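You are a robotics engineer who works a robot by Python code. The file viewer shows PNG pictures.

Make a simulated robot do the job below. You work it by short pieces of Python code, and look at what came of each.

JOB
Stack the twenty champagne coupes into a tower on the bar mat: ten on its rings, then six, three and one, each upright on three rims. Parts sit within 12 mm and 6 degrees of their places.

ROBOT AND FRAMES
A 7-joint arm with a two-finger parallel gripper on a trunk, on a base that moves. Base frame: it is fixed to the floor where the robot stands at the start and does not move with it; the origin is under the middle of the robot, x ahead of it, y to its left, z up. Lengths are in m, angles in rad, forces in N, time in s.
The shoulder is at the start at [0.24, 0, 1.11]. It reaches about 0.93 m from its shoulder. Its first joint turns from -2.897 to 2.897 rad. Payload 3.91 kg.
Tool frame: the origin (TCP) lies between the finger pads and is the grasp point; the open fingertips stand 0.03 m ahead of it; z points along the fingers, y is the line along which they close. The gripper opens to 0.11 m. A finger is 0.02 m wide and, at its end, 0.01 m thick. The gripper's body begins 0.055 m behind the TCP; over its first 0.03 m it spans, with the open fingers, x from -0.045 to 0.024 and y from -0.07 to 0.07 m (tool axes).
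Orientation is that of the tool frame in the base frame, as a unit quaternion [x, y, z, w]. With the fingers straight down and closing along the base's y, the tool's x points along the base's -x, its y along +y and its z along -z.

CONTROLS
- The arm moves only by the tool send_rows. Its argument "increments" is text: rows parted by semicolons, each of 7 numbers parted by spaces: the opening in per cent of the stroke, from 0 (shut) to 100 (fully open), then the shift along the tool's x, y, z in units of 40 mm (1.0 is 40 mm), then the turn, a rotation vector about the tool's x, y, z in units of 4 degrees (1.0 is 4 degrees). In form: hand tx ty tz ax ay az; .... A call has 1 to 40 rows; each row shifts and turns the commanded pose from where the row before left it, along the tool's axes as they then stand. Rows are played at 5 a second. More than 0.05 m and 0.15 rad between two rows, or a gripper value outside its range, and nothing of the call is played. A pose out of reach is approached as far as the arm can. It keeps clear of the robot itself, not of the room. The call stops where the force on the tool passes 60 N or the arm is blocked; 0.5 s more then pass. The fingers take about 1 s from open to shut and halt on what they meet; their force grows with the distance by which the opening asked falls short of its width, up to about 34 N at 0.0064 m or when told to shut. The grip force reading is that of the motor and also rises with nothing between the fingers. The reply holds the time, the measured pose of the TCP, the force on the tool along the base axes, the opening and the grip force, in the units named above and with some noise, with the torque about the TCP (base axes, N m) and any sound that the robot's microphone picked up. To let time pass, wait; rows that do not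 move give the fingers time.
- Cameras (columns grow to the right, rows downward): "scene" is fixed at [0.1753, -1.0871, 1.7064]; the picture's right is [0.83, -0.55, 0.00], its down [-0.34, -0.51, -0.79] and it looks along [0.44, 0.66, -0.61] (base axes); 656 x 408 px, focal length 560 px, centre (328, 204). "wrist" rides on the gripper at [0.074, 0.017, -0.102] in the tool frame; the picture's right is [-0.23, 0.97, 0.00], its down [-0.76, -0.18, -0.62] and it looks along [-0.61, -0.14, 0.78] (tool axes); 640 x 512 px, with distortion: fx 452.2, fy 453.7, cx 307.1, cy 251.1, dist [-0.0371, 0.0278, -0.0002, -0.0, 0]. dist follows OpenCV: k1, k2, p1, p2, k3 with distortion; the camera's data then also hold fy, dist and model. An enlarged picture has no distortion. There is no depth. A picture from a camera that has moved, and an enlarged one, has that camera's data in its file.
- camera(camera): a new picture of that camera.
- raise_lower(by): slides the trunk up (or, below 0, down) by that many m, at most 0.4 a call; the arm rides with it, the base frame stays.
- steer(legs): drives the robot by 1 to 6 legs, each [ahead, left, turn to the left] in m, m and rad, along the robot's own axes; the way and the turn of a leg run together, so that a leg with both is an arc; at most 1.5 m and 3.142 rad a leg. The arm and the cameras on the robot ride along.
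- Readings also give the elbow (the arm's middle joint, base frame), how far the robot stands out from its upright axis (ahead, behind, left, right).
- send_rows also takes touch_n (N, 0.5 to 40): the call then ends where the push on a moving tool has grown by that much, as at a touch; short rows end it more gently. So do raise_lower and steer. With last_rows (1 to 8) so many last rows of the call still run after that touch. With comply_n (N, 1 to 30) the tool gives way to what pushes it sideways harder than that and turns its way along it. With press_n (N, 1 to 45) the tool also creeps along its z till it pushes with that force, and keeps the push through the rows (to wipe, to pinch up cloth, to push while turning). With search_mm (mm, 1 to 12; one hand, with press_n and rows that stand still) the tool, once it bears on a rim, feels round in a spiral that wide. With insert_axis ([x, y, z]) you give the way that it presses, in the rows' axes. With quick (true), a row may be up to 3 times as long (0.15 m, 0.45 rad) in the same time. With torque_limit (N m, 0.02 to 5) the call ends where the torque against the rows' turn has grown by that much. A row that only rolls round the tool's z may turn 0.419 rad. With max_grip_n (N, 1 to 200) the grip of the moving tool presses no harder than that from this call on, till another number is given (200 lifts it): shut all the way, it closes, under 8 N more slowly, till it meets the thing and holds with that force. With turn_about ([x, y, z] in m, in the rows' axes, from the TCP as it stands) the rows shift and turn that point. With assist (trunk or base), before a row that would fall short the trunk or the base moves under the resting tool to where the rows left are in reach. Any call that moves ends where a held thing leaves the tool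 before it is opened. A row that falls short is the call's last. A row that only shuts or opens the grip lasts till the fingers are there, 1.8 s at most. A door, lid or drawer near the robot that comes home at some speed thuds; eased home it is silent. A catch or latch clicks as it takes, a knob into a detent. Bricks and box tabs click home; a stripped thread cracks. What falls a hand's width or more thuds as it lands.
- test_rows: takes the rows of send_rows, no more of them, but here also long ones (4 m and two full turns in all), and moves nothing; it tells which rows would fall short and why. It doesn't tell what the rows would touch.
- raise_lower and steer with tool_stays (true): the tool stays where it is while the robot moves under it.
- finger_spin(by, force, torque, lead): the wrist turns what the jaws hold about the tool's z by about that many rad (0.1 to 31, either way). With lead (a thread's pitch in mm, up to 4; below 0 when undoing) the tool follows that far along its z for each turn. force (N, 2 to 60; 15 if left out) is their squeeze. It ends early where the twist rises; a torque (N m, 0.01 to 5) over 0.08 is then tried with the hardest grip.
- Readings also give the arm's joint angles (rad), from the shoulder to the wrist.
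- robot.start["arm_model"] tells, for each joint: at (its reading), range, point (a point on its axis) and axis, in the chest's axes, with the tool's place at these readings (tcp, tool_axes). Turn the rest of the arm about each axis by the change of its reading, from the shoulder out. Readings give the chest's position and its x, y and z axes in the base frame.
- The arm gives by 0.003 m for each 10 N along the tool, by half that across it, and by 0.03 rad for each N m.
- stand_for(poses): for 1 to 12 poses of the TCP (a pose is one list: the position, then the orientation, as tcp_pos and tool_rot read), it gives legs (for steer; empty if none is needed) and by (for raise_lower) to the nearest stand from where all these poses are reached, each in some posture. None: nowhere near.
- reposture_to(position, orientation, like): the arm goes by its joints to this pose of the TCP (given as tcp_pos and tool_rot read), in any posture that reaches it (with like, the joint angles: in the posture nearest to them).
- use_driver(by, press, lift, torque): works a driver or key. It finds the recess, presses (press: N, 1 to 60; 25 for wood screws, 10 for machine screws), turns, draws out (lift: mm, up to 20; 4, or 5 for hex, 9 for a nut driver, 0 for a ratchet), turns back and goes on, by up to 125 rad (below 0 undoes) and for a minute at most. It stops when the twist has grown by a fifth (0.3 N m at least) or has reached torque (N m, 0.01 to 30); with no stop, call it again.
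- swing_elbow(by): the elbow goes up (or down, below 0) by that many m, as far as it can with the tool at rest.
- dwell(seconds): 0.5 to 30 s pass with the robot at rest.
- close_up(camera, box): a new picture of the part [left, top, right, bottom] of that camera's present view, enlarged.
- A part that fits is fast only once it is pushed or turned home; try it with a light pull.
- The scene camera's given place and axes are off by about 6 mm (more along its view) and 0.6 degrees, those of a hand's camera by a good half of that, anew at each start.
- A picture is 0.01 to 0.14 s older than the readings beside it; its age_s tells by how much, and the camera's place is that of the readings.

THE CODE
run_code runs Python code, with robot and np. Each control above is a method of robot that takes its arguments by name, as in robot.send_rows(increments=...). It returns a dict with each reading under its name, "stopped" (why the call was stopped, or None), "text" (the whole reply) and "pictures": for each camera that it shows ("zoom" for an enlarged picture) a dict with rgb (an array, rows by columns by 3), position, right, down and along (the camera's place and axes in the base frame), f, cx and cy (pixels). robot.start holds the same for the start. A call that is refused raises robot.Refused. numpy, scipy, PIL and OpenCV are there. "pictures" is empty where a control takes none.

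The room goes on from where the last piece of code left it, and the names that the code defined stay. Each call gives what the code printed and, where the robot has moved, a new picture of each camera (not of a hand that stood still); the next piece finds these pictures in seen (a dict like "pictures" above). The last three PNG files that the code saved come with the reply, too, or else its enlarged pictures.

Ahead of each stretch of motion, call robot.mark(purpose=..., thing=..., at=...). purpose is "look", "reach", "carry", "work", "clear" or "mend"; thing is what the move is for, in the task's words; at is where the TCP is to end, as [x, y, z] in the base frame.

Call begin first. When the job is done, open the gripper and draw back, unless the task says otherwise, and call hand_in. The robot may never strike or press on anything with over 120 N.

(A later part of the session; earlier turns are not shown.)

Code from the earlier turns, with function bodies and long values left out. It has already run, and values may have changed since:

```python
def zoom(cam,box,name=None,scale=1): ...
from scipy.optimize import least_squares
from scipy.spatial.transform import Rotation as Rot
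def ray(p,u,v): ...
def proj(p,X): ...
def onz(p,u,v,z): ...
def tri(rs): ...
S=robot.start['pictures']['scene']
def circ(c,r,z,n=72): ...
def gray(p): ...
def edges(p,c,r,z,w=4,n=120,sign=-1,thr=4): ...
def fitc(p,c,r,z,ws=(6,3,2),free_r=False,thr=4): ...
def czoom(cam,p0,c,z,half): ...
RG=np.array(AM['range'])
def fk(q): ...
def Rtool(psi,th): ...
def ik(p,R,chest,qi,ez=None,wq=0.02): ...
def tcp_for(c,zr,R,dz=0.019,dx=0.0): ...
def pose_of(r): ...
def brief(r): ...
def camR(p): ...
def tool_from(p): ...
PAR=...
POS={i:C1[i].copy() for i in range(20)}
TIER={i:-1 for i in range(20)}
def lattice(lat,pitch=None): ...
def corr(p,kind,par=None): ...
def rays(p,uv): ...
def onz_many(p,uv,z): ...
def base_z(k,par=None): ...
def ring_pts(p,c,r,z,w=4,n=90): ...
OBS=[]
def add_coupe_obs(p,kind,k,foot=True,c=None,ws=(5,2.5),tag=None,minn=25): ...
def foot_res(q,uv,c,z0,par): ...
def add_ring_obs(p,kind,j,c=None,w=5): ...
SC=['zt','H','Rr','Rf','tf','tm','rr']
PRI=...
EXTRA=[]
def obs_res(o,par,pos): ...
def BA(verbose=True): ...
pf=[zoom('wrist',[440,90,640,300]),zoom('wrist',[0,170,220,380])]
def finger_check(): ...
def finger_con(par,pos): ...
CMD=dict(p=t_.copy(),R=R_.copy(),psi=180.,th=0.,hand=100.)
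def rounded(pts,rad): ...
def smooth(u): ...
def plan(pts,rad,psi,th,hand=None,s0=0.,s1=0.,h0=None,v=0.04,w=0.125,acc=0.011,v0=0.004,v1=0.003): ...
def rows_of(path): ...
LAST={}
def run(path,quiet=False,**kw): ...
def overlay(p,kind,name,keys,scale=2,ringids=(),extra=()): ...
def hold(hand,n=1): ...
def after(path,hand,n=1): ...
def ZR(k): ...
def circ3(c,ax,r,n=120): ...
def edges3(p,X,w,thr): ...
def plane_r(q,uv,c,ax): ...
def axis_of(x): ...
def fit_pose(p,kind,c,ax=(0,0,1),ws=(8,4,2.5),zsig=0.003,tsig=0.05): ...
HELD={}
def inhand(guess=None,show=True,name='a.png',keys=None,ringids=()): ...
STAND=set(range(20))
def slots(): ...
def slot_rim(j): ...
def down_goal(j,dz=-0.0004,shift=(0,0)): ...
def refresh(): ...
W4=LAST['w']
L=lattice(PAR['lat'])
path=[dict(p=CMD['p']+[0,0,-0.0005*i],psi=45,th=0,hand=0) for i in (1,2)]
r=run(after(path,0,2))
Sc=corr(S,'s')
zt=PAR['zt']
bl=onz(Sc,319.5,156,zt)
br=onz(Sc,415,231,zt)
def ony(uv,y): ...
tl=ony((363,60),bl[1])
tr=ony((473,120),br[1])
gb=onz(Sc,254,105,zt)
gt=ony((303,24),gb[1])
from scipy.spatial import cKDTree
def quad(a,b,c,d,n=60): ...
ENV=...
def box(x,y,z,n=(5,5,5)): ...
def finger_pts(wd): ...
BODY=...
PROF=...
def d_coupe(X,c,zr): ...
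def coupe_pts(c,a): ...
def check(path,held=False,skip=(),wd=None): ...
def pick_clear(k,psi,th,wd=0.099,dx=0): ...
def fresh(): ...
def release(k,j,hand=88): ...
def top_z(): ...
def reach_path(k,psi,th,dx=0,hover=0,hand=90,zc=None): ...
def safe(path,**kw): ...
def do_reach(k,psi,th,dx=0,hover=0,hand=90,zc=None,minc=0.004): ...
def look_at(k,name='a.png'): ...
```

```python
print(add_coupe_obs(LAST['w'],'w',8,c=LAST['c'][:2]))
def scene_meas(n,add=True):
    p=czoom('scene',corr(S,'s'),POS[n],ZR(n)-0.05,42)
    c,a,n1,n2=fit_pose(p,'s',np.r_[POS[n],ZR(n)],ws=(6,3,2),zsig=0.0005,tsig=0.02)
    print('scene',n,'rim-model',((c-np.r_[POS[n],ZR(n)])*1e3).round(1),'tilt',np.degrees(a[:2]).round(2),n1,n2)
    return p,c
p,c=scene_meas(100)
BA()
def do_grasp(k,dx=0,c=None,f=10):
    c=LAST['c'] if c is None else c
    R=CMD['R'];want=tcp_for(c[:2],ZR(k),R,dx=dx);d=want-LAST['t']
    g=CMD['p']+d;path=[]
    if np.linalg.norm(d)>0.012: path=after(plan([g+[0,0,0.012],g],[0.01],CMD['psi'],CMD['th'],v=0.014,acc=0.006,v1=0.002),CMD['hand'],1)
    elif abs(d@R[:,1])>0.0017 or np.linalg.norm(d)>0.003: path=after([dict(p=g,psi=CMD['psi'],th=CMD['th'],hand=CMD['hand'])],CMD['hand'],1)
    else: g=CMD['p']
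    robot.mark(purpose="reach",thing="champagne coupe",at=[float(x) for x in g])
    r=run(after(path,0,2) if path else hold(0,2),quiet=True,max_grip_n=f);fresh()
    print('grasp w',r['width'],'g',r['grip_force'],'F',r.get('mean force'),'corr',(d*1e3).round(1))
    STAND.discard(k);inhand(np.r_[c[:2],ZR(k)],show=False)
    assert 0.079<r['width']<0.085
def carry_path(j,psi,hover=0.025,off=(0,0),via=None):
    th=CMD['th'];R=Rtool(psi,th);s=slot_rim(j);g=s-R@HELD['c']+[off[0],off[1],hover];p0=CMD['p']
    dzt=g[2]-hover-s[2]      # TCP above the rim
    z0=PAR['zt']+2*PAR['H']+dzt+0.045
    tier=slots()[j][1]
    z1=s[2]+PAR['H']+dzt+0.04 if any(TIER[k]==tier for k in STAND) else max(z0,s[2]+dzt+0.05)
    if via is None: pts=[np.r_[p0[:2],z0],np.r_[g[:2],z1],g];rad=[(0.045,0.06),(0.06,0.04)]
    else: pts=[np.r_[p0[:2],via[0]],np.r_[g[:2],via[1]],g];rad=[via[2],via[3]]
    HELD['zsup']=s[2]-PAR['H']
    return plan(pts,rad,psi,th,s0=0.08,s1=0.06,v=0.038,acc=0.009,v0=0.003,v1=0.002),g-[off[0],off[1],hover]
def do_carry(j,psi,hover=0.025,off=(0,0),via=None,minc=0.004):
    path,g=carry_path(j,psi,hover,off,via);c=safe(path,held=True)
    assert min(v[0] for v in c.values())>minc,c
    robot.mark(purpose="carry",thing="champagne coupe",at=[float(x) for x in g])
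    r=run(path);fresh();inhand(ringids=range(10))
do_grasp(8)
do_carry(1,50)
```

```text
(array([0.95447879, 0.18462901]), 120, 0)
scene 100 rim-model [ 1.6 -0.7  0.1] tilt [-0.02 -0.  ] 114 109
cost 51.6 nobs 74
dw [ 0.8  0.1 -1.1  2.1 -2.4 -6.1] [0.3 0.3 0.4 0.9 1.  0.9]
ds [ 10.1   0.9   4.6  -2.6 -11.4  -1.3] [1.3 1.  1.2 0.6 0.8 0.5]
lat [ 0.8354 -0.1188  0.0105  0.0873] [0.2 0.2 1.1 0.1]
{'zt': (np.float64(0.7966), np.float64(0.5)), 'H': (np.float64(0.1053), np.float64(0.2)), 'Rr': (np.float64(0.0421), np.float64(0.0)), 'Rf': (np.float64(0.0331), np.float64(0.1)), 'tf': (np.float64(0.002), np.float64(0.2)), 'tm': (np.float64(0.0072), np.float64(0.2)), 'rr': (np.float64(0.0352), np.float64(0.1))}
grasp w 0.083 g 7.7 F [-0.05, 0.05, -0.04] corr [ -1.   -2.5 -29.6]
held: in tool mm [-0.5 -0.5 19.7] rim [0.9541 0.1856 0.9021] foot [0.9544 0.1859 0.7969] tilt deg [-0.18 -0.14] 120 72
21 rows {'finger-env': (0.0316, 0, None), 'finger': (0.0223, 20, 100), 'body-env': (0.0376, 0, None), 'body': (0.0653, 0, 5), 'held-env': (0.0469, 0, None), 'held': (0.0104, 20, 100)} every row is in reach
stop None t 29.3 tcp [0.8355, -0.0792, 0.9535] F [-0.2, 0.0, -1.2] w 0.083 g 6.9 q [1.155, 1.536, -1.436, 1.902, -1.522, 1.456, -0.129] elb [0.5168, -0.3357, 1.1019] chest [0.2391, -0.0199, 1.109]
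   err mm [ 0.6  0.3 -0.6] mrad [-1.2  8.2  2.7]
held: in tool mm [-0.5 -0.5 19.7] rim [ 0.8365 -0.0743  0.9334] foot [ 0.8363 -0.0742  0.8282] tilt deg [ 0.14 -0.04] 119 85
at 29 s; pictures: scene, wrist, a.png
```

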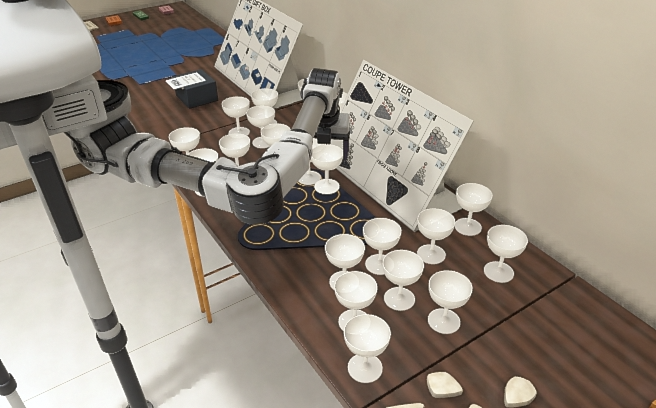

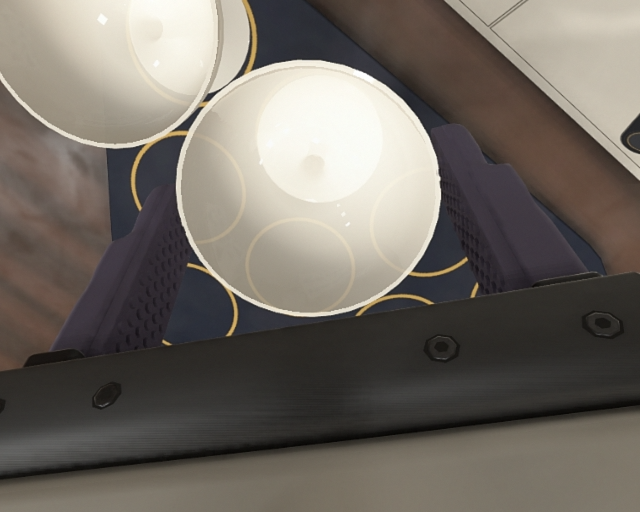

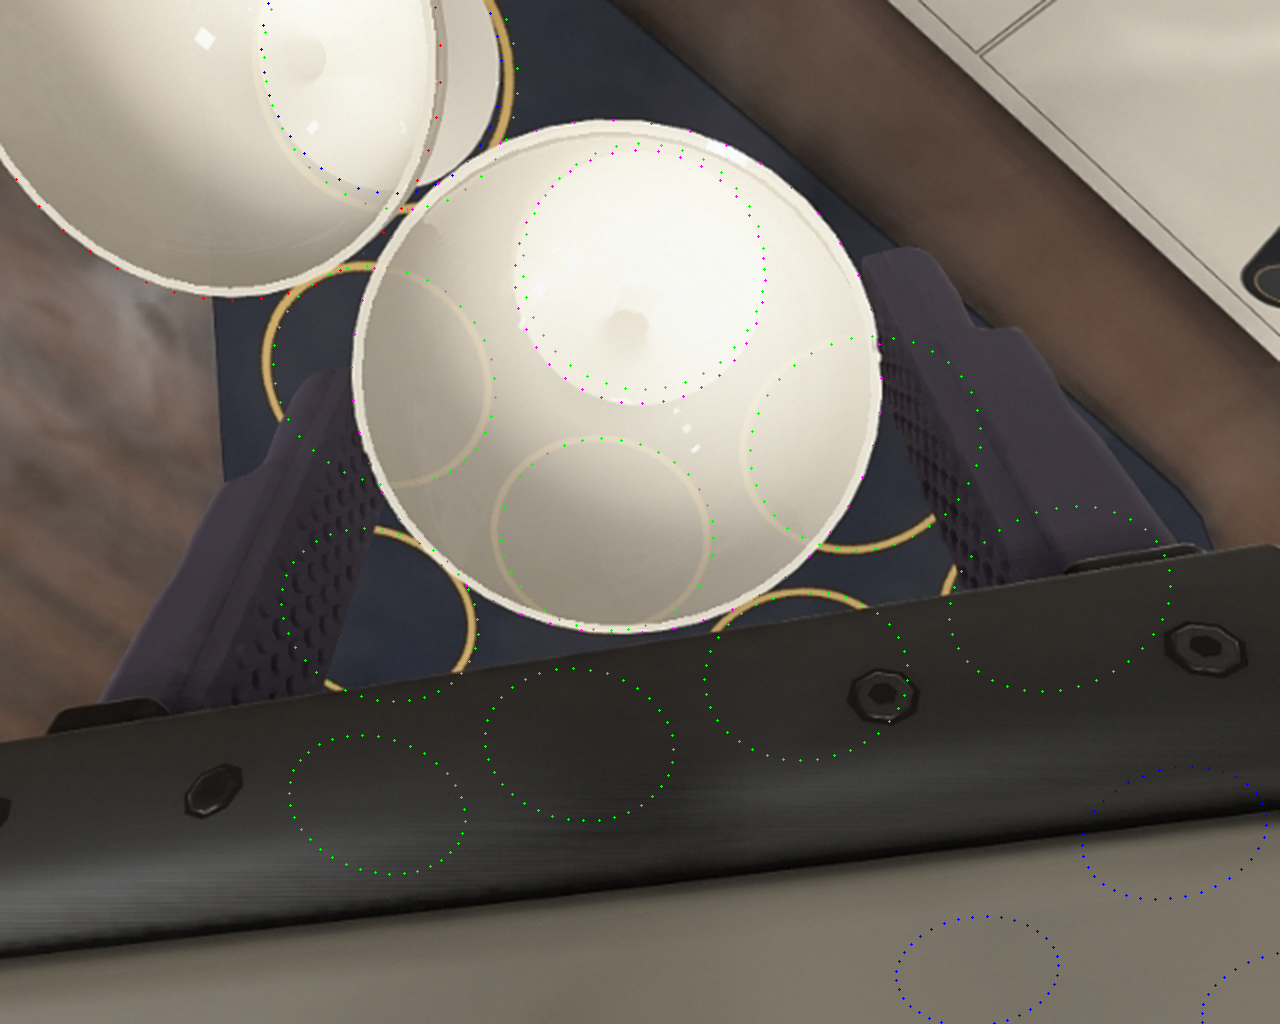

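```python
DP={}  # per-view pose corrections, keyed by the reported pose
def pkey(p): return tuple(np.round(np.r_[p['position'],p['along']],4))
def corr(p,kind,par=None):
    par=par or PAR; d=par['dw'] if kind=='w' else par['ds']
    if '_R' not in p: p['_R']=camR(p);p['_k']=pkey(p)
    R=p['_R'];R2=R@Rot.from_rotvec(d[3:]).as_matrix();pos=np.array(p['position'])+R@d[:3]
    if kind=='w':
        e=par.get('dp',DP).get(p['_k'])
        if e is not None: pos=pos+e[:3];R2=Rot.from_rotvec(e[3:]).as_matrix()@R2
    q=dict(p); q.update(position=pos,right=R2[:,0],down=R2[:,1],along=R2[:,2])
    if 'dist' not in p: q['cx']=p['cx']-0.5;q['cy']=p['cy']-0.5
    return q
SIGP=np.array([0.0008,0.0008,0.0005,0.003,0.003,0.003])
def finger_con(par,pos):
    t,R=tool_from(pf[0]);out=[];par=dict(par,dp={})
    for p,y,uvs in ((pf[0],0.055,[(363,120),(365,340)]),(pf[1],-0.055,[(637,83),(729,255)])):
        q=corr(p,'w',par)
        for uv,x in zip(uvs,(0.0096,-0.0096)):
            o,d=ray(q,uv[0]/1.6-.5,uv[1]/1.6-.5);o=R.T@(o-t);d=R.T@d
            out+=list(((o+d*(0.03-o[2])/d[2])[:2]-[x,y])/0.0004)
    return np.array(out)
EXTRA[:]=[finger_con]
def wres(o,par,pos):
    r=obs_res(o,par,pos); s=0.0003 if o['kind']=='w' else 0.0004
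    return np.sign(r)*np.sqrt(np.log1p((r/s)**2))*np.sqrt(12/max(len(r),40))
def BA(verbose=True):
    from scipy.sparse import lil_matrix
    from scipy.optimize._numdiff import approx_derivative,group_columns
    keys=sorted(set(o['k'] for o in OBS if o['typ']!='ring'));views=sorted(set(pkey(o['p']) for o in OBS if o['kind']=='w'));nk=23+2*len(keys)
    def unpack(x):
        par=dict(dw=x[:6],ds=x[6:12],lat=x[12:16]); par.update({n:x[16+i] for i,n in enumerate(SC)})
        par['dp']={v:x[nk+6*i:nk+6*i+6] for i,v in enumerate(views)}
        return par,{k:x[23+2*i:25+2*i] for i,k in enumerate(keys)}
    x0=np.r_[PAR['dw'],PAR['ds'],PAR['lat'],[PAR[n] for n in SC],np.concatenate([POS[k] for k in keys]),np.concatenate([DP.get(v,np.zeros(6)) for v in views])]
    def f(x):
        par,pos=unpack(x);R=[wres(o,par,pos) for o in OBS]
        R+=[x[nk:]/np.tile(SIGP,len(views))]
        R+= [par['dw'][:3]/0.003,par['dw'][3:]/0.006,par['ds'][:3]/0.008,par['ds'][3:]/0.01,[(par[n]-PRI[n][0])/PRI[n][1] for n in SC]]
        for e in EXTRA: R.append(np.atleast_1d(e(par,pos)))
        return np.concatenate(R)
    n=len(f(x0));Sp=np.zeros((n,len(x0)),np.int8);Sp[:,:23]=1;i=0
    for o in OBS:
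        m=len(o['uv'])
        if o['typ']!='ring': j=23+2*keys.index(o['k']);Sp[i:i+m,j:j+2]=1
        if o['kind']=='w': j=nk+6*views.index(pkey(o['p']));Sp[i:i+m,j:j+6]=1
        i+=m
    for j in range(6*len(views)): Sp[i+j,nk+j]=1
    from scipy.sparse import csr_matrix
    Sp=csr_matrix(Sp);gr=group_columns(Sp);x=x0;lam=1e-3;r=f(x)
    for it in range(25):
        J=approx_derivative(f,x,method='2-point',abs_step=1e-7,sparsity=(Sp,gr),f0=r);A=(J.T@J).toarray();dx=-np.linalg.solve(A,J.T@r)
        for a in (1,0.5,0.2,0.05):
            r2=f(x+a*dx)
            if r2@r2<r@r: break
        else: break
        gain=r@r-r2@r2;x=x+a*dx;r=r2
        if gain<0.02: break
    par,pos=unpack(x);DP.update(par.pop('dp'));PAR.update(par);POS.update(pos);sd=np.sqrt(np.diag(np.linalg.inv(A)))
    if verbose:
        print('cost',round(r@r/2,1),'nobs',len(OBS),'dw',(par['dw']*1e3).round(1),'ds',(par['ds']*1e3).round(1))
        print('lat',par['lat'].round(4),(sd[12:16]*1e3).round(1),{n:round(float(par[n]),4) for i,n in enumerate(SC)})
        if verbose>1:
            for v in views: print('  view',np.array(v[:3]),(DP[v]*1e3).round(1))
def visible(q,X):
    if ((X-q['position'])@q['along']).min()<0.03: return 0
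    uv=proj(q,X);return ((uv[:,0]>3)&(uv[:,0]<637)&(uv[:,1]>3)&(uv[:,1]<368-uv[:,0]*0.15)).mean()
def localize(keep=True,rings_too=True,keys=None):
    p=LAST['w'];key=pkey(p);n0=len(OBS);DP.setdefault(key,np.zeros(6))
    for it in range(2):
        del OBS[n0:];q=corr(p,'w');L=lattice(PAR['lat'])
        if rings_too:
            for j in range(10):
                if visible(q,circ(L[j],PAR['rr'],PAR['zt']+PAR['tm']))>0.15: add_ring_obs(p,'w',j,w=7)
        for k in (keys if keys is not None else STAND):
            if visible(q,circ(POS[k],PAR['Rr'],ZR(k)))>0.25:
                E=edges(q,POS[k],PAR['Rr'],ZR(k),w=(6,3)[it],n=160,thr=6)
                if len(E)>20:
                    res=np.linalg.norm(onz_many(q,E[:,:2],ZR(k))[:,:2]-POS[k],axis=1)-PAR['Rr'];E=E[abs(res)<(0.003,0.0012)[it]]
                    if len(E)>20: OBS.append(dict(p=p,kind='w',typ='rim',k=k,uv=E[:,:2],tag=None))
        def f(e):
            par=dict(PAR,dp={key:e});return np.concatenate([wres(o,par,POS) for o in OBS[n0:]]+[e/SIGP])
        DP[key]=least_squares(f,DP[key],x_scale=SIGP).x
    print('localize',[(o['typ'],o['k'],len(o['uv']),round(float(np.median(abs(obs_res(o,PAR,POS))))*1e3,2)) for o in OBS[n0:]],(DP[key]*1e3).round(1))
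    if not keep: del OBS[n0:]
    set_tool()
def set_tool():
    p=LAST['w'];t,R=tool_from(p);e=DP.get(pkey(p))
    if e is not None:
        dR=Rot.from_rotvec(e[3:]).as_matrix();c=np.array(p['position']);t=c+e[:3]+dR@(t-c);R=dR@R
    LAST['t'],LAST['R']=t,R
OBS.append(dict(p=p,kind='s',typ='rim',k=100,uv=fitc(corr(p,'s'),c[:2],PAR['Rr'],ZR(100),ws=(3,2))[2][:,:2],tag=None))
localize();BA(2);set_tool();inhand(ringids=range(10));print(POS[100],slot_rim(0),slot_rim(1))
```

```text
localize [('ring', 2, 15, 0.08), ('ring', 4, 18, 0.17), ('ring', 7, 14, 0.02), ('rim', 100, 69, 0.13)] [-0.6 -0.3  0.3 -3.9 -4.9  4.3]
cost 62.6 nobs 79 dw [ 1.3  0.   0.1  0.2 -4.1 -2.8] ds [ 2.5  2.5  9.8 -1.7 -7.5  0.8]
lat [ 0.8333 -0.1184  0.0066  0.0869] [0.6 0.6 1.7 0.1] {'zt': 0.7968, 'H': 0.1048, 'Rr': 0.042, 'Rf': 0.033, 'tf': 0.002, 'tm': 0.007, 'rr': 0.0351}
  view [0.3792 0.3372 1.1472] [-0.1  0.2 -0.   0.2  0.8 -0.3]
  view [0.4775 0.3182 1.1472] [-0.4 -0.4  0.2 -0.3  1.   0.3]
  view [0.7547 0.3196 1.0812] [ 0.8 -0.3 -0.4  0.6  0.4  0. ]
  view [ 0.8771 -0.054   1.0697] [-0.  -0.8  0.1 -0.7  0.2  0.1]
  view [0.8979 0.0539 1.0306] [ 0.6  0.9  0.2 -0.2 -1.7 -1.5]
  view [0.9034 0.0599 1.0478] [-0.9  0.3 -0.3  0.8  0.3 -1. ]
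  view [0.999  0.1924 1.0673] [ 0.   0.1  0.3  0.1  0.6 -0.1]
held: in tool mm [-1.2 -0.4 20.1] rim [ 0.8362 -0.0757  0.933 ] foot [ 0.8357 -0.0758  0.8282] tilt deg [0.25 0.06] 119 86
[0.83470429 0.01422163] [0.83377505 0.01438401 0.9086412 ] [ 0.83435848 -0.07411407  0.9086412 ]
at 29 s; pictures: a.png
```

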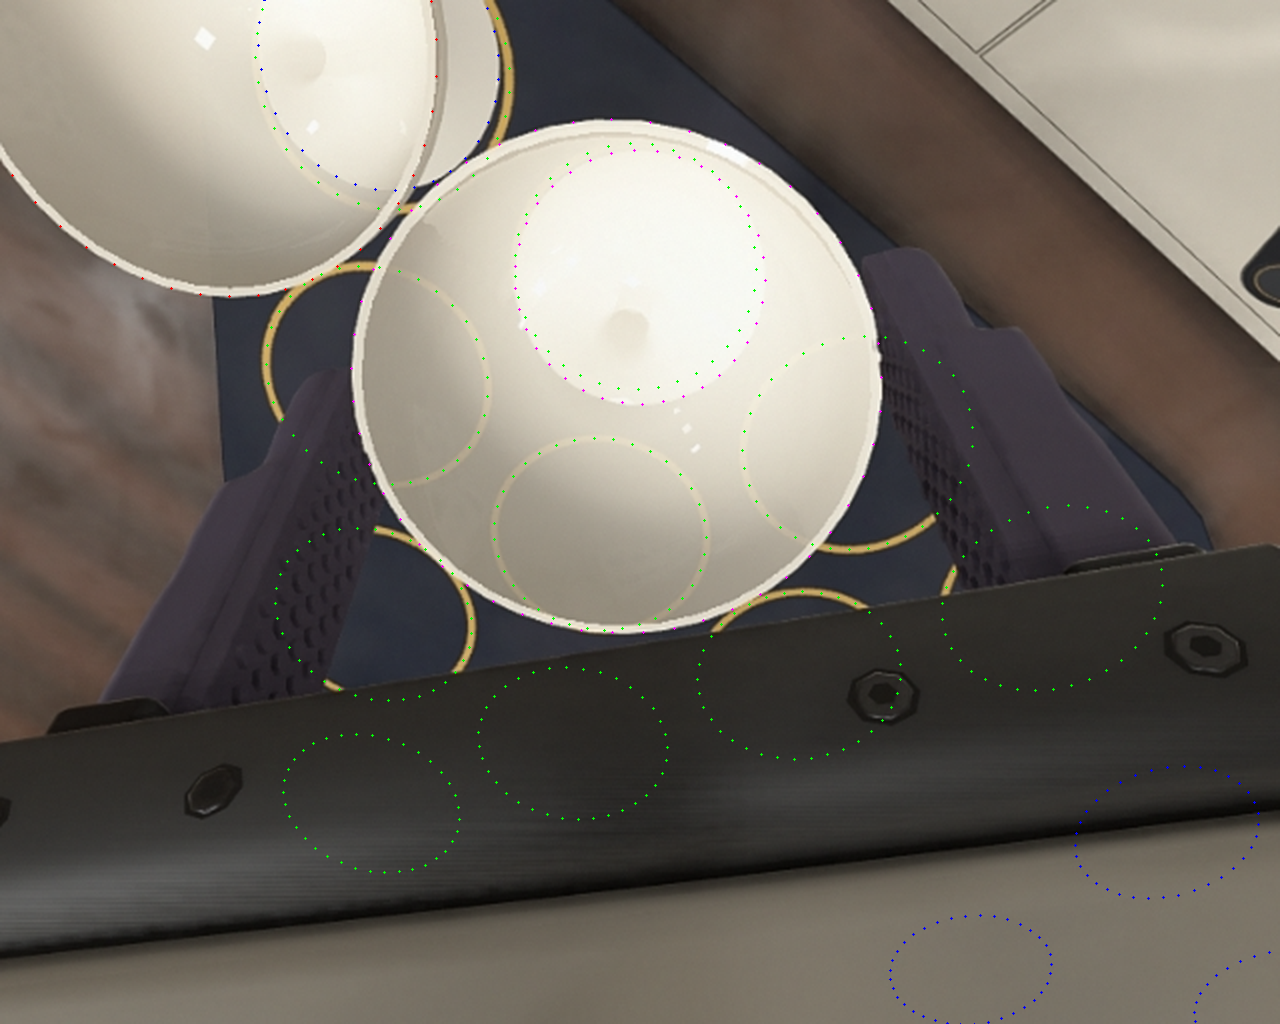

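```python
def do_down(j,dz=-0.0007,shift=(0,0),hmid=0.009):
    g=down_goal(j,dz,shift);print('down by',((g-CMD['p'])*1e3).round(1))
    robot.mark(purpose="carry",thing="champagne coupe",at=[float(x) for x in g])
    path=plan([g+[0,0,hmid],g],[0.006],CMD['psi'],CMD['th'],v=0.008,acc=0.003,v0=0.003,v1=0.001)
    r=run(after(path,0,3),quiet=True);print('F',r['mean force'],'g',r['grip_force'])
    for i in range(3):
        if r['mean force'][2]>-0.45: break
        r=run(after([dict(p=CMD['p']+[0,0,-0.0008],psi=CMD['psi'],th=CMD['th'],hand=0)],0,3),quiet=True);print('F',r['mean force'])
    fresh();localize(keep=False);inhand(ringids=range(10))
    print('rim-slot',((HELD['cw']-slot_rim(j))*1e3).round(1),'gaps',{k:round(float(np.linalg.norm(POS[k]-HELD['cw'][:2])-2*PAR['Rr'])*1e3,1) for k in STAND if TIER[k]==slots()[j][1] and np.linalg.norm(POS[k]-HELD['cw'][:2])<0.1})
    return r
def release(k,j,hand=88):
    robot.mark(purpose="clear",thing="champagne coupe",at=[float(x) for x in CMD['p']])
    r=run(hold(hand,2),quiet=True);fresh();localize(keep=False)
    n=100+j;TIER[n]=slots()[j][1];c,a,n1,n2=fit_pose(LAST['w'],'w',HELD['cw'],ws=(6,3,2.5))
    POS[n]=c[:2].copy();STAND.add(n)
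    print('released w',r['width'],'rim-slot mm',((c-slot_rim(j))*1e3).round(1),'tilt',np.degrees(a[:2]).round(2),n1,n2)
r=do_down(1)
if -0.45<r['mean force'][2]<6: release(8,1)
```

```text
down by [ -1.6   1.6 -25. ]
F [-0.28, 0.05, -0.63] g 7.1
F [-0.57, -0.09, 1.64]
localize [('ring', 2, 19, 0.04), ('ring', 4, 23, 0.06), ('ring', 7, 21, 0.06), ('rim', 100, 57, 0.08)] [-0.5 -0.8 -0.4  0.2  0.4 -0.7]
held: in tool mm [-1.2 -0.4 20.1] rim [ 0.8352 -0.074   0.9089] foot [ 0.8351 -0.0739  0.8041] tilt deg [ 0.09 -0.04] 120 77
rim-slot [0.9 0.2 0.3] gaps {100: 4.2}
localize [('ring', 2, 29, 0.02), ('ring', 4, 21, 0.05), ('ring', 7, 26, 0.04), ('rim', 100, 56, 0.06)] [-0.4  1.1  0.3 -0.   1.1 -0.4]
released w 0.0975 rim-slot mm [ 0.4  0.1 -0.1] tilt [-0.05 -0.03] 120 65
at 33 s; pictures: scene, wrist, a.png
```

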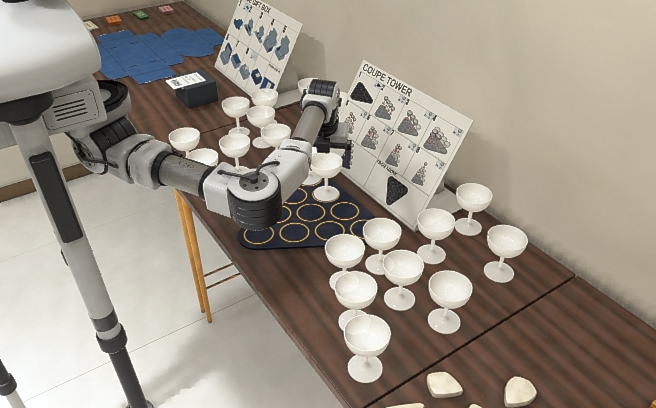

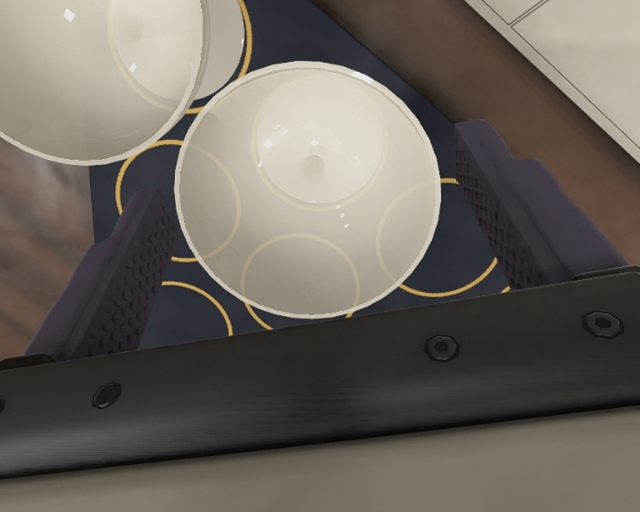

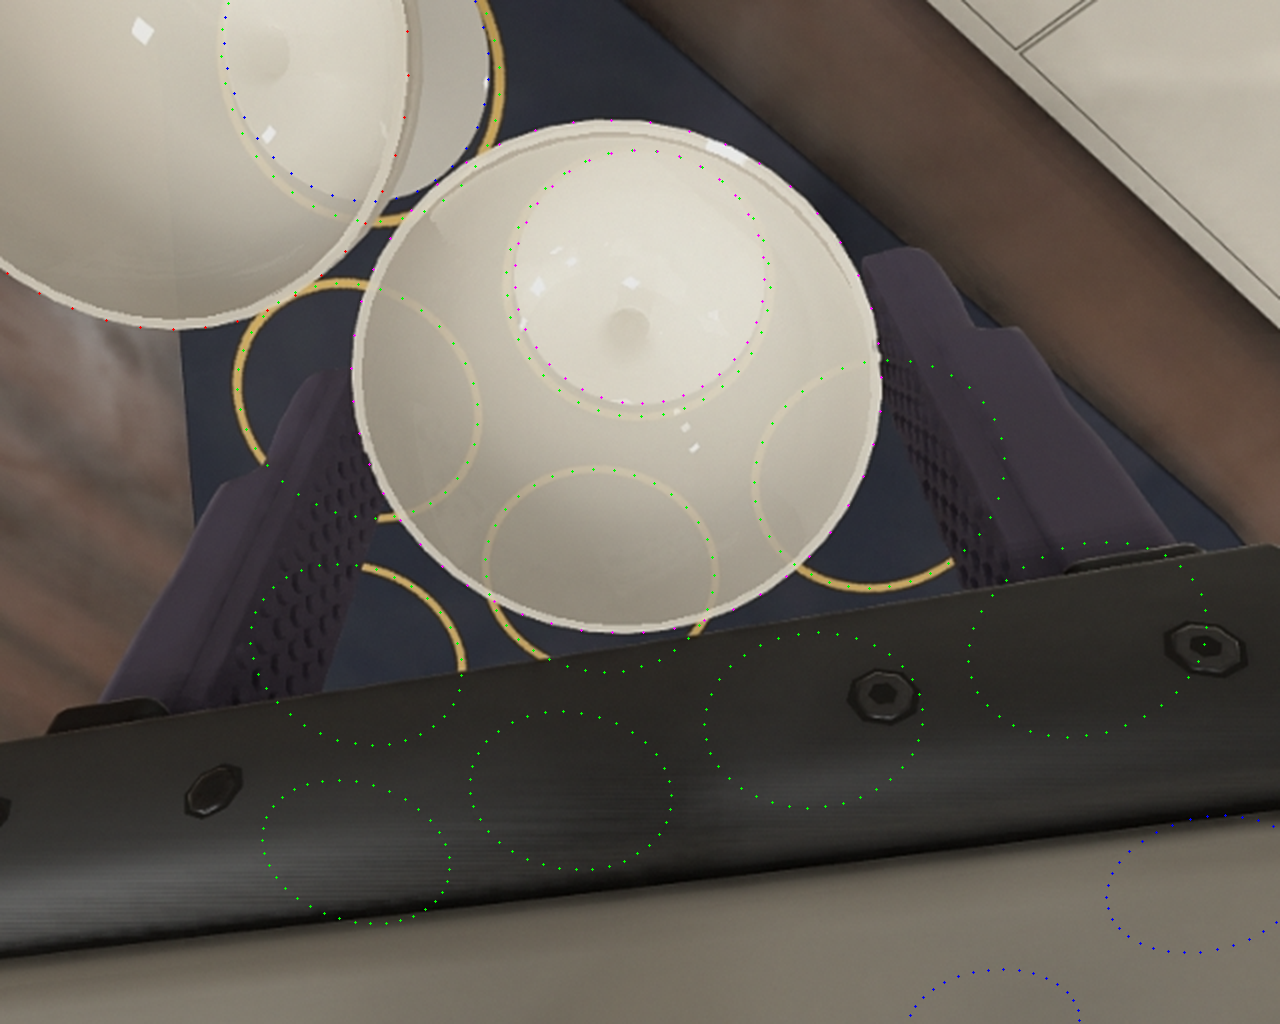

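```python
def do_reach(k,psi,th,dx=0,hover=0,hand=90,zc=None,minc=0.003):
    path,g=reach_path(k,psi,th,dx,hover,hand,zc);c=safe(path)
    assert min(v[0] for v in c.values())>minc,c
    robot.mark(purpose="reach",thing="champagne coupe",at=[float(x) for x in g])
    run(path);fresh();return look_at(k)
def reach_path(k,psi,th,dx=0,hover=0,hand=90,zc=None):
    R=Rtool(psi,th);g=tcp_for(POS[k],ZR(k),R,dx=dx)+[0,0,hover]
    p0=CMD['p'];z=zc or max(p0[2]+0.06,g[2]-hover+0.08)
    z2=max(g[2]+0.02,min(z,g[2]-hover+0.11))
    pts=[np.r_[p0[:2],z],np.r_[g[:2],z2],g]
    return plan(pts,[(z-p0[2]-0.022,0.06),(0.07,max(z2-g[2]+hover-0.032,0.01))],psi,th,hand=hand,s0=0.035,s1=max(0.045-hover,0.005),h0=0.035,v=0.042,acc=0.010,v0=0.003,v1=0.002),g+[0,0,-hover]
print([(ps,*np.round(pick_clear(10,ps,35),3).tolist()) for ps in (0,5,10,15)])
path,g=reach_path(10,5,35,zc=1.01);safe(path)
q,e,pts=ik(g,Rtool(5,35),np.array(LAST['r']['chest position']),np.array(LAST['r']['joint angles']),1.1);print(q.round(2),e,pts[3],pts[5])
```

```text
[(0, 0.022, 0.038), (5, 0.023, 0.033), (10, 0.024, 0.026), (15, 0.025, 0.02)]
19 rows {'finger-env': (0.0004, 11, None), 'finger': (0.0061, 0, 101), 'body-env': (0.0326, 18, None), 'body': (0.05, 18, 10)} every row is in reach
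[ 0.24  1.55 -1.61  1.18 -2.07  1.15  0.98] 2.190330702218e-07 [ 0.69713637 -0.06946007  1.09993706] [0.93538478 0.20227539 1.08510648]
at 33 s; pictures: scene, wrist
```

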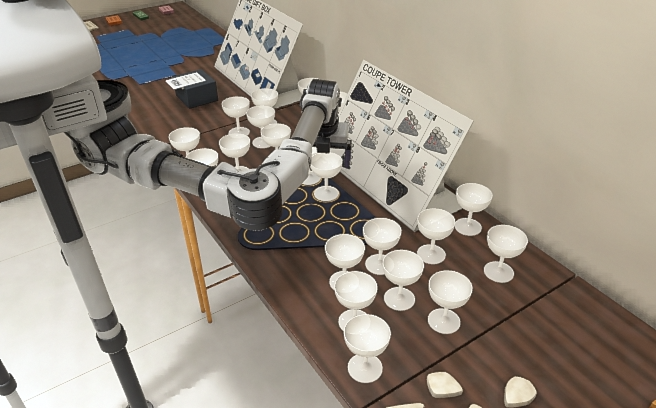

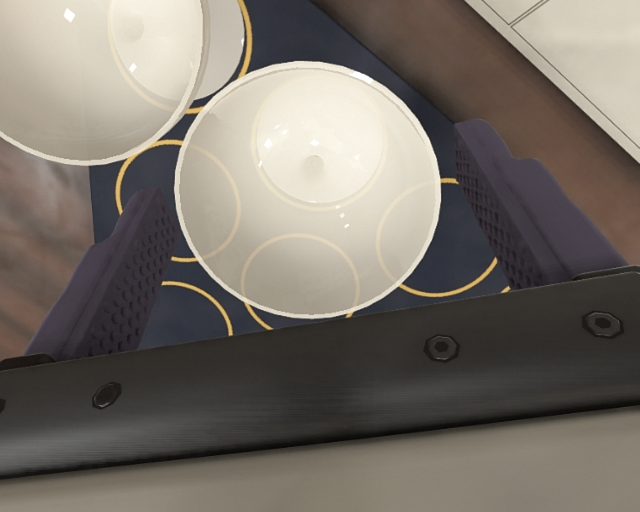

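```python
def reach_path(k,psi,th,dx=0,hover=0,hand=90,zc=None,mid=None):
    R=Rtool(psi,th);g=tcp_for(POS[k],ZR(k),R,dx=dx)+[0,0,hover]
    p0=CMD['p'];z=zc or max(p0[2]+0.06,g[2]-hover+0.08)
    z2=max(g[2]+0.02,min(z,g[2]-hover+0.11))
    pts=[np.r_[p0[:2],z],np.r_[g[:2],z2],g];rad=[(z-p0[2]-0.022,0.06),(0.07,max(z2-g[2]+hover-0.032,0.01))]
    if mid is not None: pts.insert(1,np.array(mid) if len(mid)==3 else np.r_[mid,(z+z2)/2]);rad.insert(1,(0.15,0.15))
    return plan(pts,rad,psi,th,hand=hand,s0=0.035,s1=max(0.045-hover,0.005),h0=0.035,v=0.042,acc=0.010,v0=0.003,v1=0.002),g+[0,0,-hover]
def do_reach(k,psi,th,minc=0.003,**kw):
    path,g=reach_path(k,psi,th,**kw);c=safe(path)
    assert min(v[0] for v in c.values())>minc and min(c['finger-env'][0],c['body-env'][0])>0.015,c
    robot.mark(purpose="reach",thing="champagne coupe",at=[float(x) for x in g])
    run(path);fresh();return look_at(k)
def carry_path(j,psi,hover=0.025,off=(0,0),via=None,mid=None):
    th=CMD['th'];R=Rtool(psi,th);s=slot_rim(j);g=s-R@HELD['c']+[off[0],off[1],hover];p0=CMD['p']
    dzt=g[2]-hover-s[2]      # TCP above the rim
    z0=PAR['zt']+2*PAR['H']+dzt+0.045
    tier=slots()[j][1]
    z1=s[2]+PAR['H']+dzt+0.04 if any(TIER[k]==tier for k in STAND) else max(z0,s[2]+dzt+0.05)
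    if via is None: pts=[np.r_[p0[:2],z0],np.r_[g[:2],z1],g];rad=[(0.045,0.06),(0.06,0.04)]
    else: pts=[np.r_[p0[:2],via[0]],np.r_[g[:2],via[1]],g];rad=[via[2],via[3]]
    if mid is not None: pts.insert(1,np.array(mid) if len(mid)==3 else np.r_[mid,(pts[0][2]+pts[1][2])/2]);rad.insert(1,(0.15,0.15))
    HELD['zsup']=s[2]-PAR['H']
    return plan(pts,rad,psi,th,s0=0.08,s1=0.06,v=0.038,acc=0.009,v0=0.003,v1=0.002),g-[off[0],off[1],hover]
def do_carry(j,psi,minc=0.004,**kw):
    path,g=carry_path(j,psi,**kw);c=safe(path,held=True)
    assert min(v[0] for v in c.values())>minc and min(c['finger-env'][0],c['body-env'][0],c['held-env'][0])>0.015,c
    robot.mark(purpose="carry",thing="champagne coupe",at=[float(x) for x in g])
    r=run(path);fresh();localize();inhand(ringids=range(10))
    print('rim-slot',((HELD['cw']-slot_rim(j))*1e3).round(1))
do_reach(10,5,35,zc=1.0,mid=(0.90,0.21))
overlay(LAST['w'],'w','a.png',STAND)
```

```text
20 rows {'finger-env': (0.0428, 19, None), 'finger': (0.0061, 0, 101), 'body-env': (0.0326, 19, None), 'body': (0.05, 19, 10)} every row is in reach
stop None t 37.5 tcp [1.0547, 0.2124, 0.9174] F [1.2, 0.9, -0.4] w 0.0993 g 0.1 q [0.234, 1.562, -1.62, 1.178, -2.054, 1.14, 0.974] elb [0.6962, -0.0696, 1.1042] chest [0.239, -0.0201, 1.1076]
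   err mm [0.  0.3 0.1] mrad [1.5 2.  4.3]
seen 10 rim-model mm [0.8 0.6 0.3] in tool [ 0.8 -0.2 19.3] tilt [-0.03 -0.02] 106 107
at 38 s; pictures: scene, wrist, a.png
```

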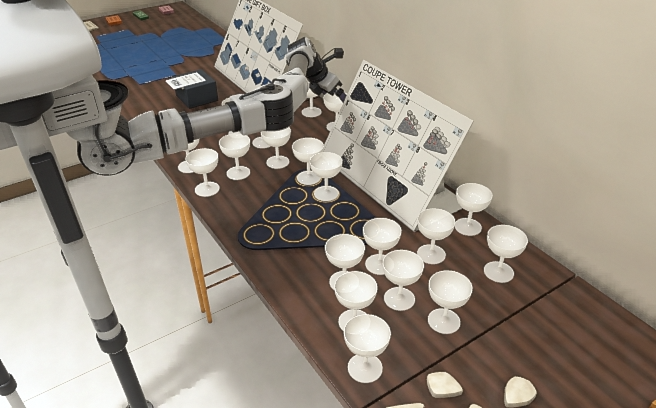

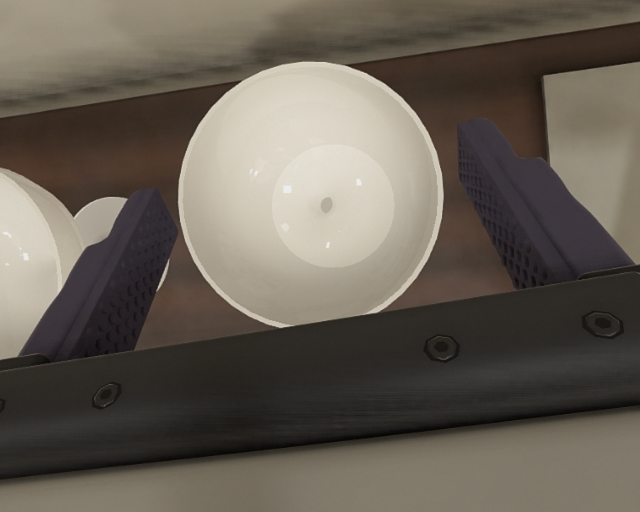

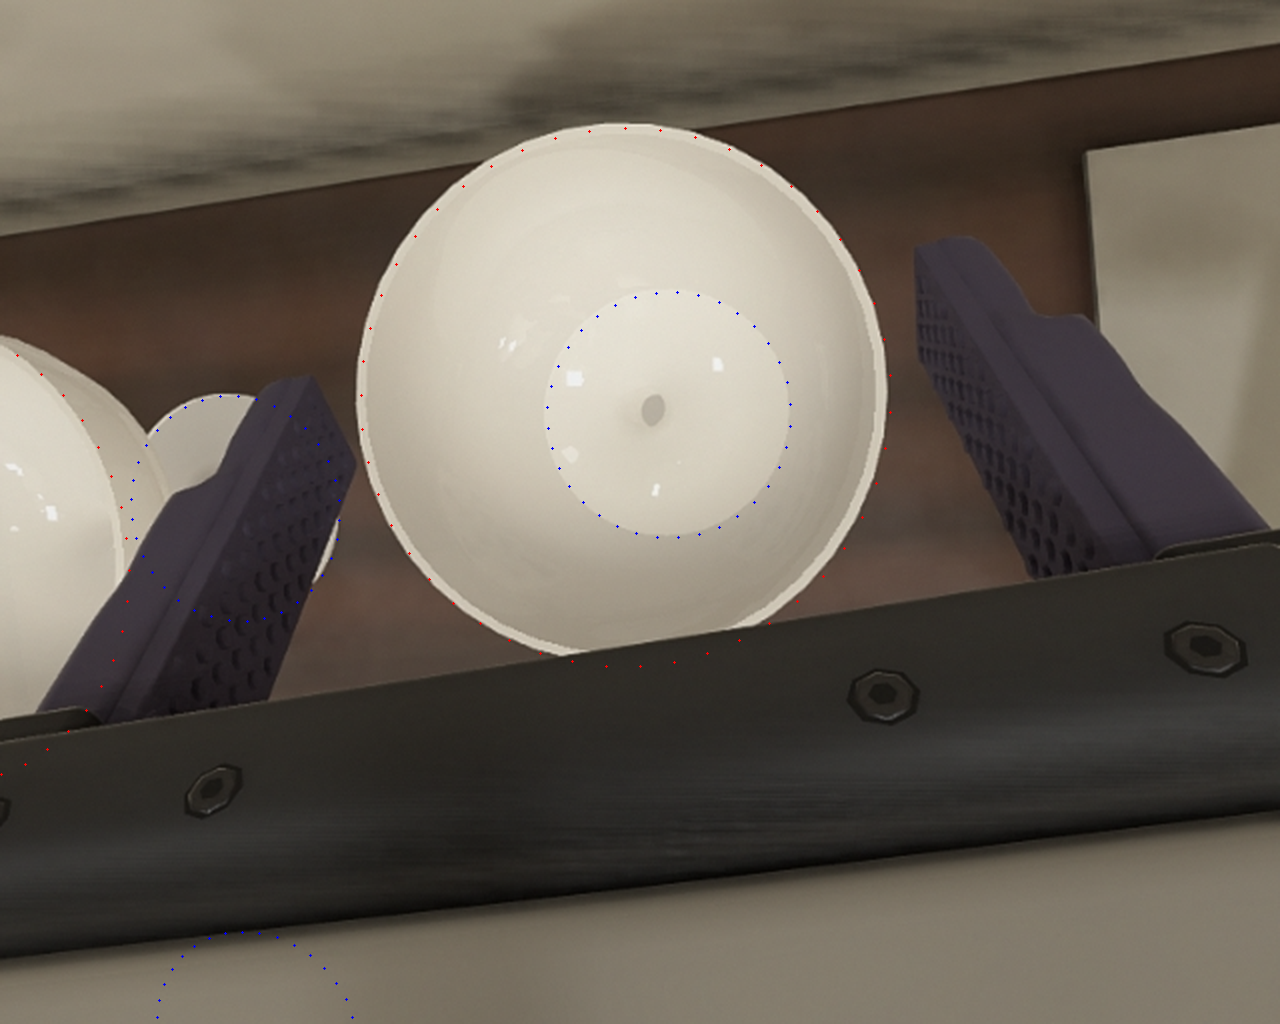

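```python
add_coupe_obs(LAST['w'],'w',10,c=LAST['c'][:2])
do_grasp(10)
do_carry(2,52,mid=(0.85,0.21))
```

```text
grasp w 0.0835 g 8.1 F [-0.24, -0.07, 0.04] corr [ 0.8  0.3 -0.1]
held: in tool mm [ 0.9 -0.4 19.3] rim [1.0642 0.2142 0.9019] foot [1.0642 0.2141 0.7971] tilt deg [-0.02  0.03] 106 120
29 rows {'finger-env': (0.0508, 0, None), 'finger': (0.0257, 28, 101), 'body-env': (0.0329, 0, None), 'body': (0.0622, 0, 9), 'held-env': (0.034, 0, None), 'held': (0.0095, 28, 101)} every row is in reach
stop None t 45.8 tcp [0.8319, -0.1728, 0.9485] F [-0.2, 0.0, -0.7] w 0.0835 g 7.5 q [1.422, 1.262, -1.325, 1.866, -1.501, 1.358, -0.527] elb [0.4236, -0.3578, 1.0135] chest [0.2386, -0.0199, 1.1149]
   err mm [ 0.5 -0.9  0.2] mrad [-1.6  3.5  2.5]
localize [('ring', 4, 57, 0.03), ('ring', 5, 15, 0.1), ('ring', 7, 44, 0.04), ('rim', 101, 82, 0.08)] [ 0.4 -0.3 -0.3  1.1 -1.3 -2. ]
held: in tool mm [ 0.8 -0.4 19.2] rim [ 0.8359 -0.1637  0.9335] foot [ 0.836  -0.1638  0.8287] tilt deg [-0.07  0.03] 96 87
rim-slot [ 1.  -1.1 24.8]
at 46 s; pictures: scene, wrist, a.png
```

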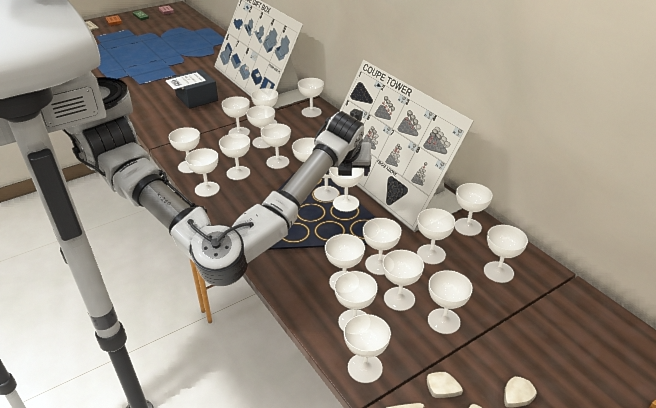

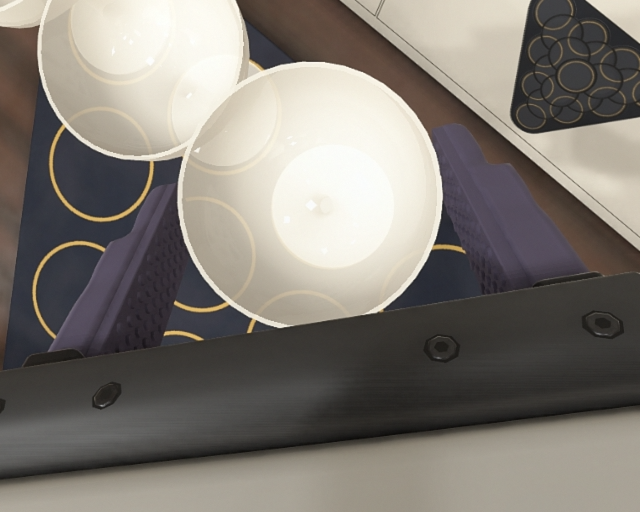

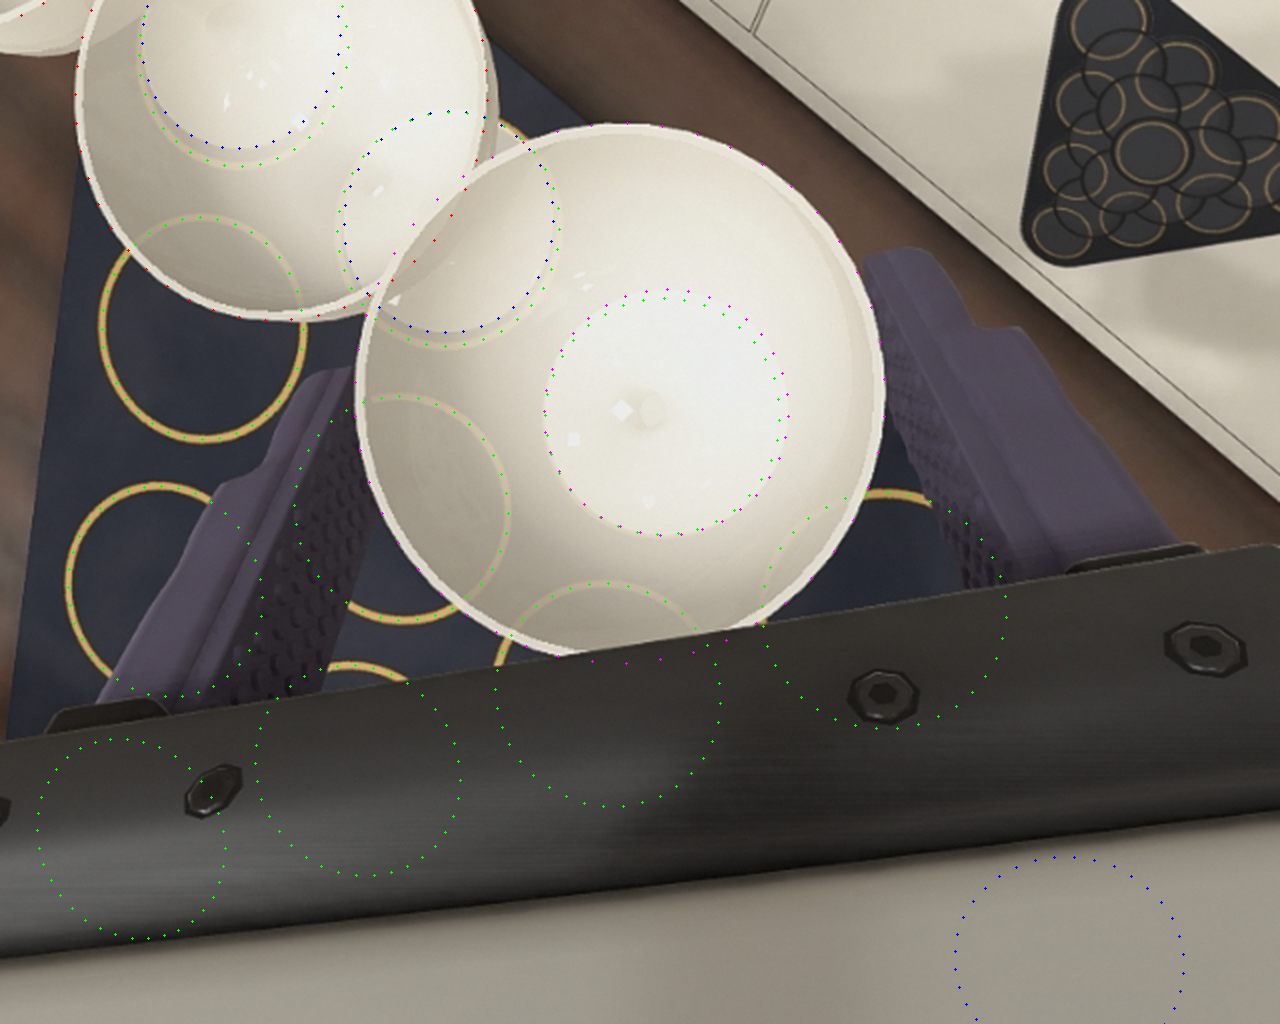

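```python
LOG=[]
_run=run
def run(path,quiet=False,**kw):
    e=dict(cmd=dict(CMD),q=np.array(LAST['r']['joint angles']),chest=np.array(LAST['r']['chest position']),path=path)
    r=_run(path,quiet,**kw);e['q1']=np.array(r['joint angles']);e['elb']=np.array(r['elbow']);LOG.append(e);return r
hover_cmd=dict(CMD)
r=do_down(2,dz=-0.001)
if -0.45<r['mean force'][2]<6: release(10,2)
def sim(cmd,q,chest,path,Wt=np.ones(7),kn=0,qn=None):
    q=q.copy();prev=cmd;out=[]
    for w in path:
        for f in (0.5,1):
            p=prev['p']*(1-f)+w['p']*f;R=Rtool(prev['psi']*(1-f)+w['psi']*f,prev['th']*(1-f)+w['th']*f)
            for it in range(2):
                t,Rq,pts,ax=fk(q);J=np.r_[np.cross(ax,t-pts).T,ax.T];e=np.r_[p-chest-t,Rot.from_matrix(R@Rq.T).as_rotvec()]
                Jp=(J*Wt).T@np.linalg.inv((J*Wt)@J.T+1e-6*np.eye(6));dq=Jp@e
                if kn and it==0: dq+=kn*(np.eye(7)-Jp@J)@(qn-q)
                q=np.clip(q+dq,RG[:,0],RG[:,1])
        out.append((q.copy(),fk(q)[2]+chest));prev=w
    return out
save=dict(CMD);CMD.update(p=np.array([1.0547,0.2124,0.9174]),psi=5,th=35)
pp=plan([np.array([1.0547,0.2124,1.066]),np.array([.85,.21,1.068]),np.r_[hover_cmd['p'][:2],1.07],hover_cmd['p']],[(0.045,0.06),(.15,.15),(0.06,0.04)],52,35,s0=0.08,s1=0.06,v=0.038,acc=0.009)
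c0=dict(CMD);CMD.update(save)
o=sim(c0,np.array([0.234,1.562,-1.62,1.178,-2.054,1.14,0.974]),np.array([0.239,-0.02,1.11]),pp);print(o[-1][0].round(3),o[-1][1][3].round(3))
```

```text
down by [ -1.    1.1 -25.8]
F [0.0, -0.38, 0.74] g 8.0
localize [('ring', 4, 56, 0.03), ('ring', 5, 16, 0.09), ('ring', 7, 44, 0.03), ('rim', 101, 67, 0.08)] [-0.5 -0.5 -0.3  1.1 -0.2 -0.8]
held: in tool mm [ 0.8 -0.4 19.2] rim [ 0.8345 -0.1626  0.9086] foot [ 0.8347 -0.1626  0.8038] tilt deg [-0.08 -0.01] 102 84
rim-slot [-0.4  0.  -0.1] gaps {101: 4.6}
localize [('ring', 3, 14, 0.11), ('ring', 4, 56, 0.05), ('ring', 5, 21, 0.1), ('ring', 7, 34, 0.04), ('rim', 101, 65, 0.08)] [-1.2  0.4 -0.4  1.   0.4 -1.9]
released w 0.0966 rim-slot mm [-0.3 -0.2  0.2] tilt [-0.09 -0.12] 101 68
[ 1.43   1.281 -1.331  1.874 -1.484  1.346 -0.52 ] [ 0.422 -0.359  1.015]
at 49 s; pictures: scene, wrist, a.png
```

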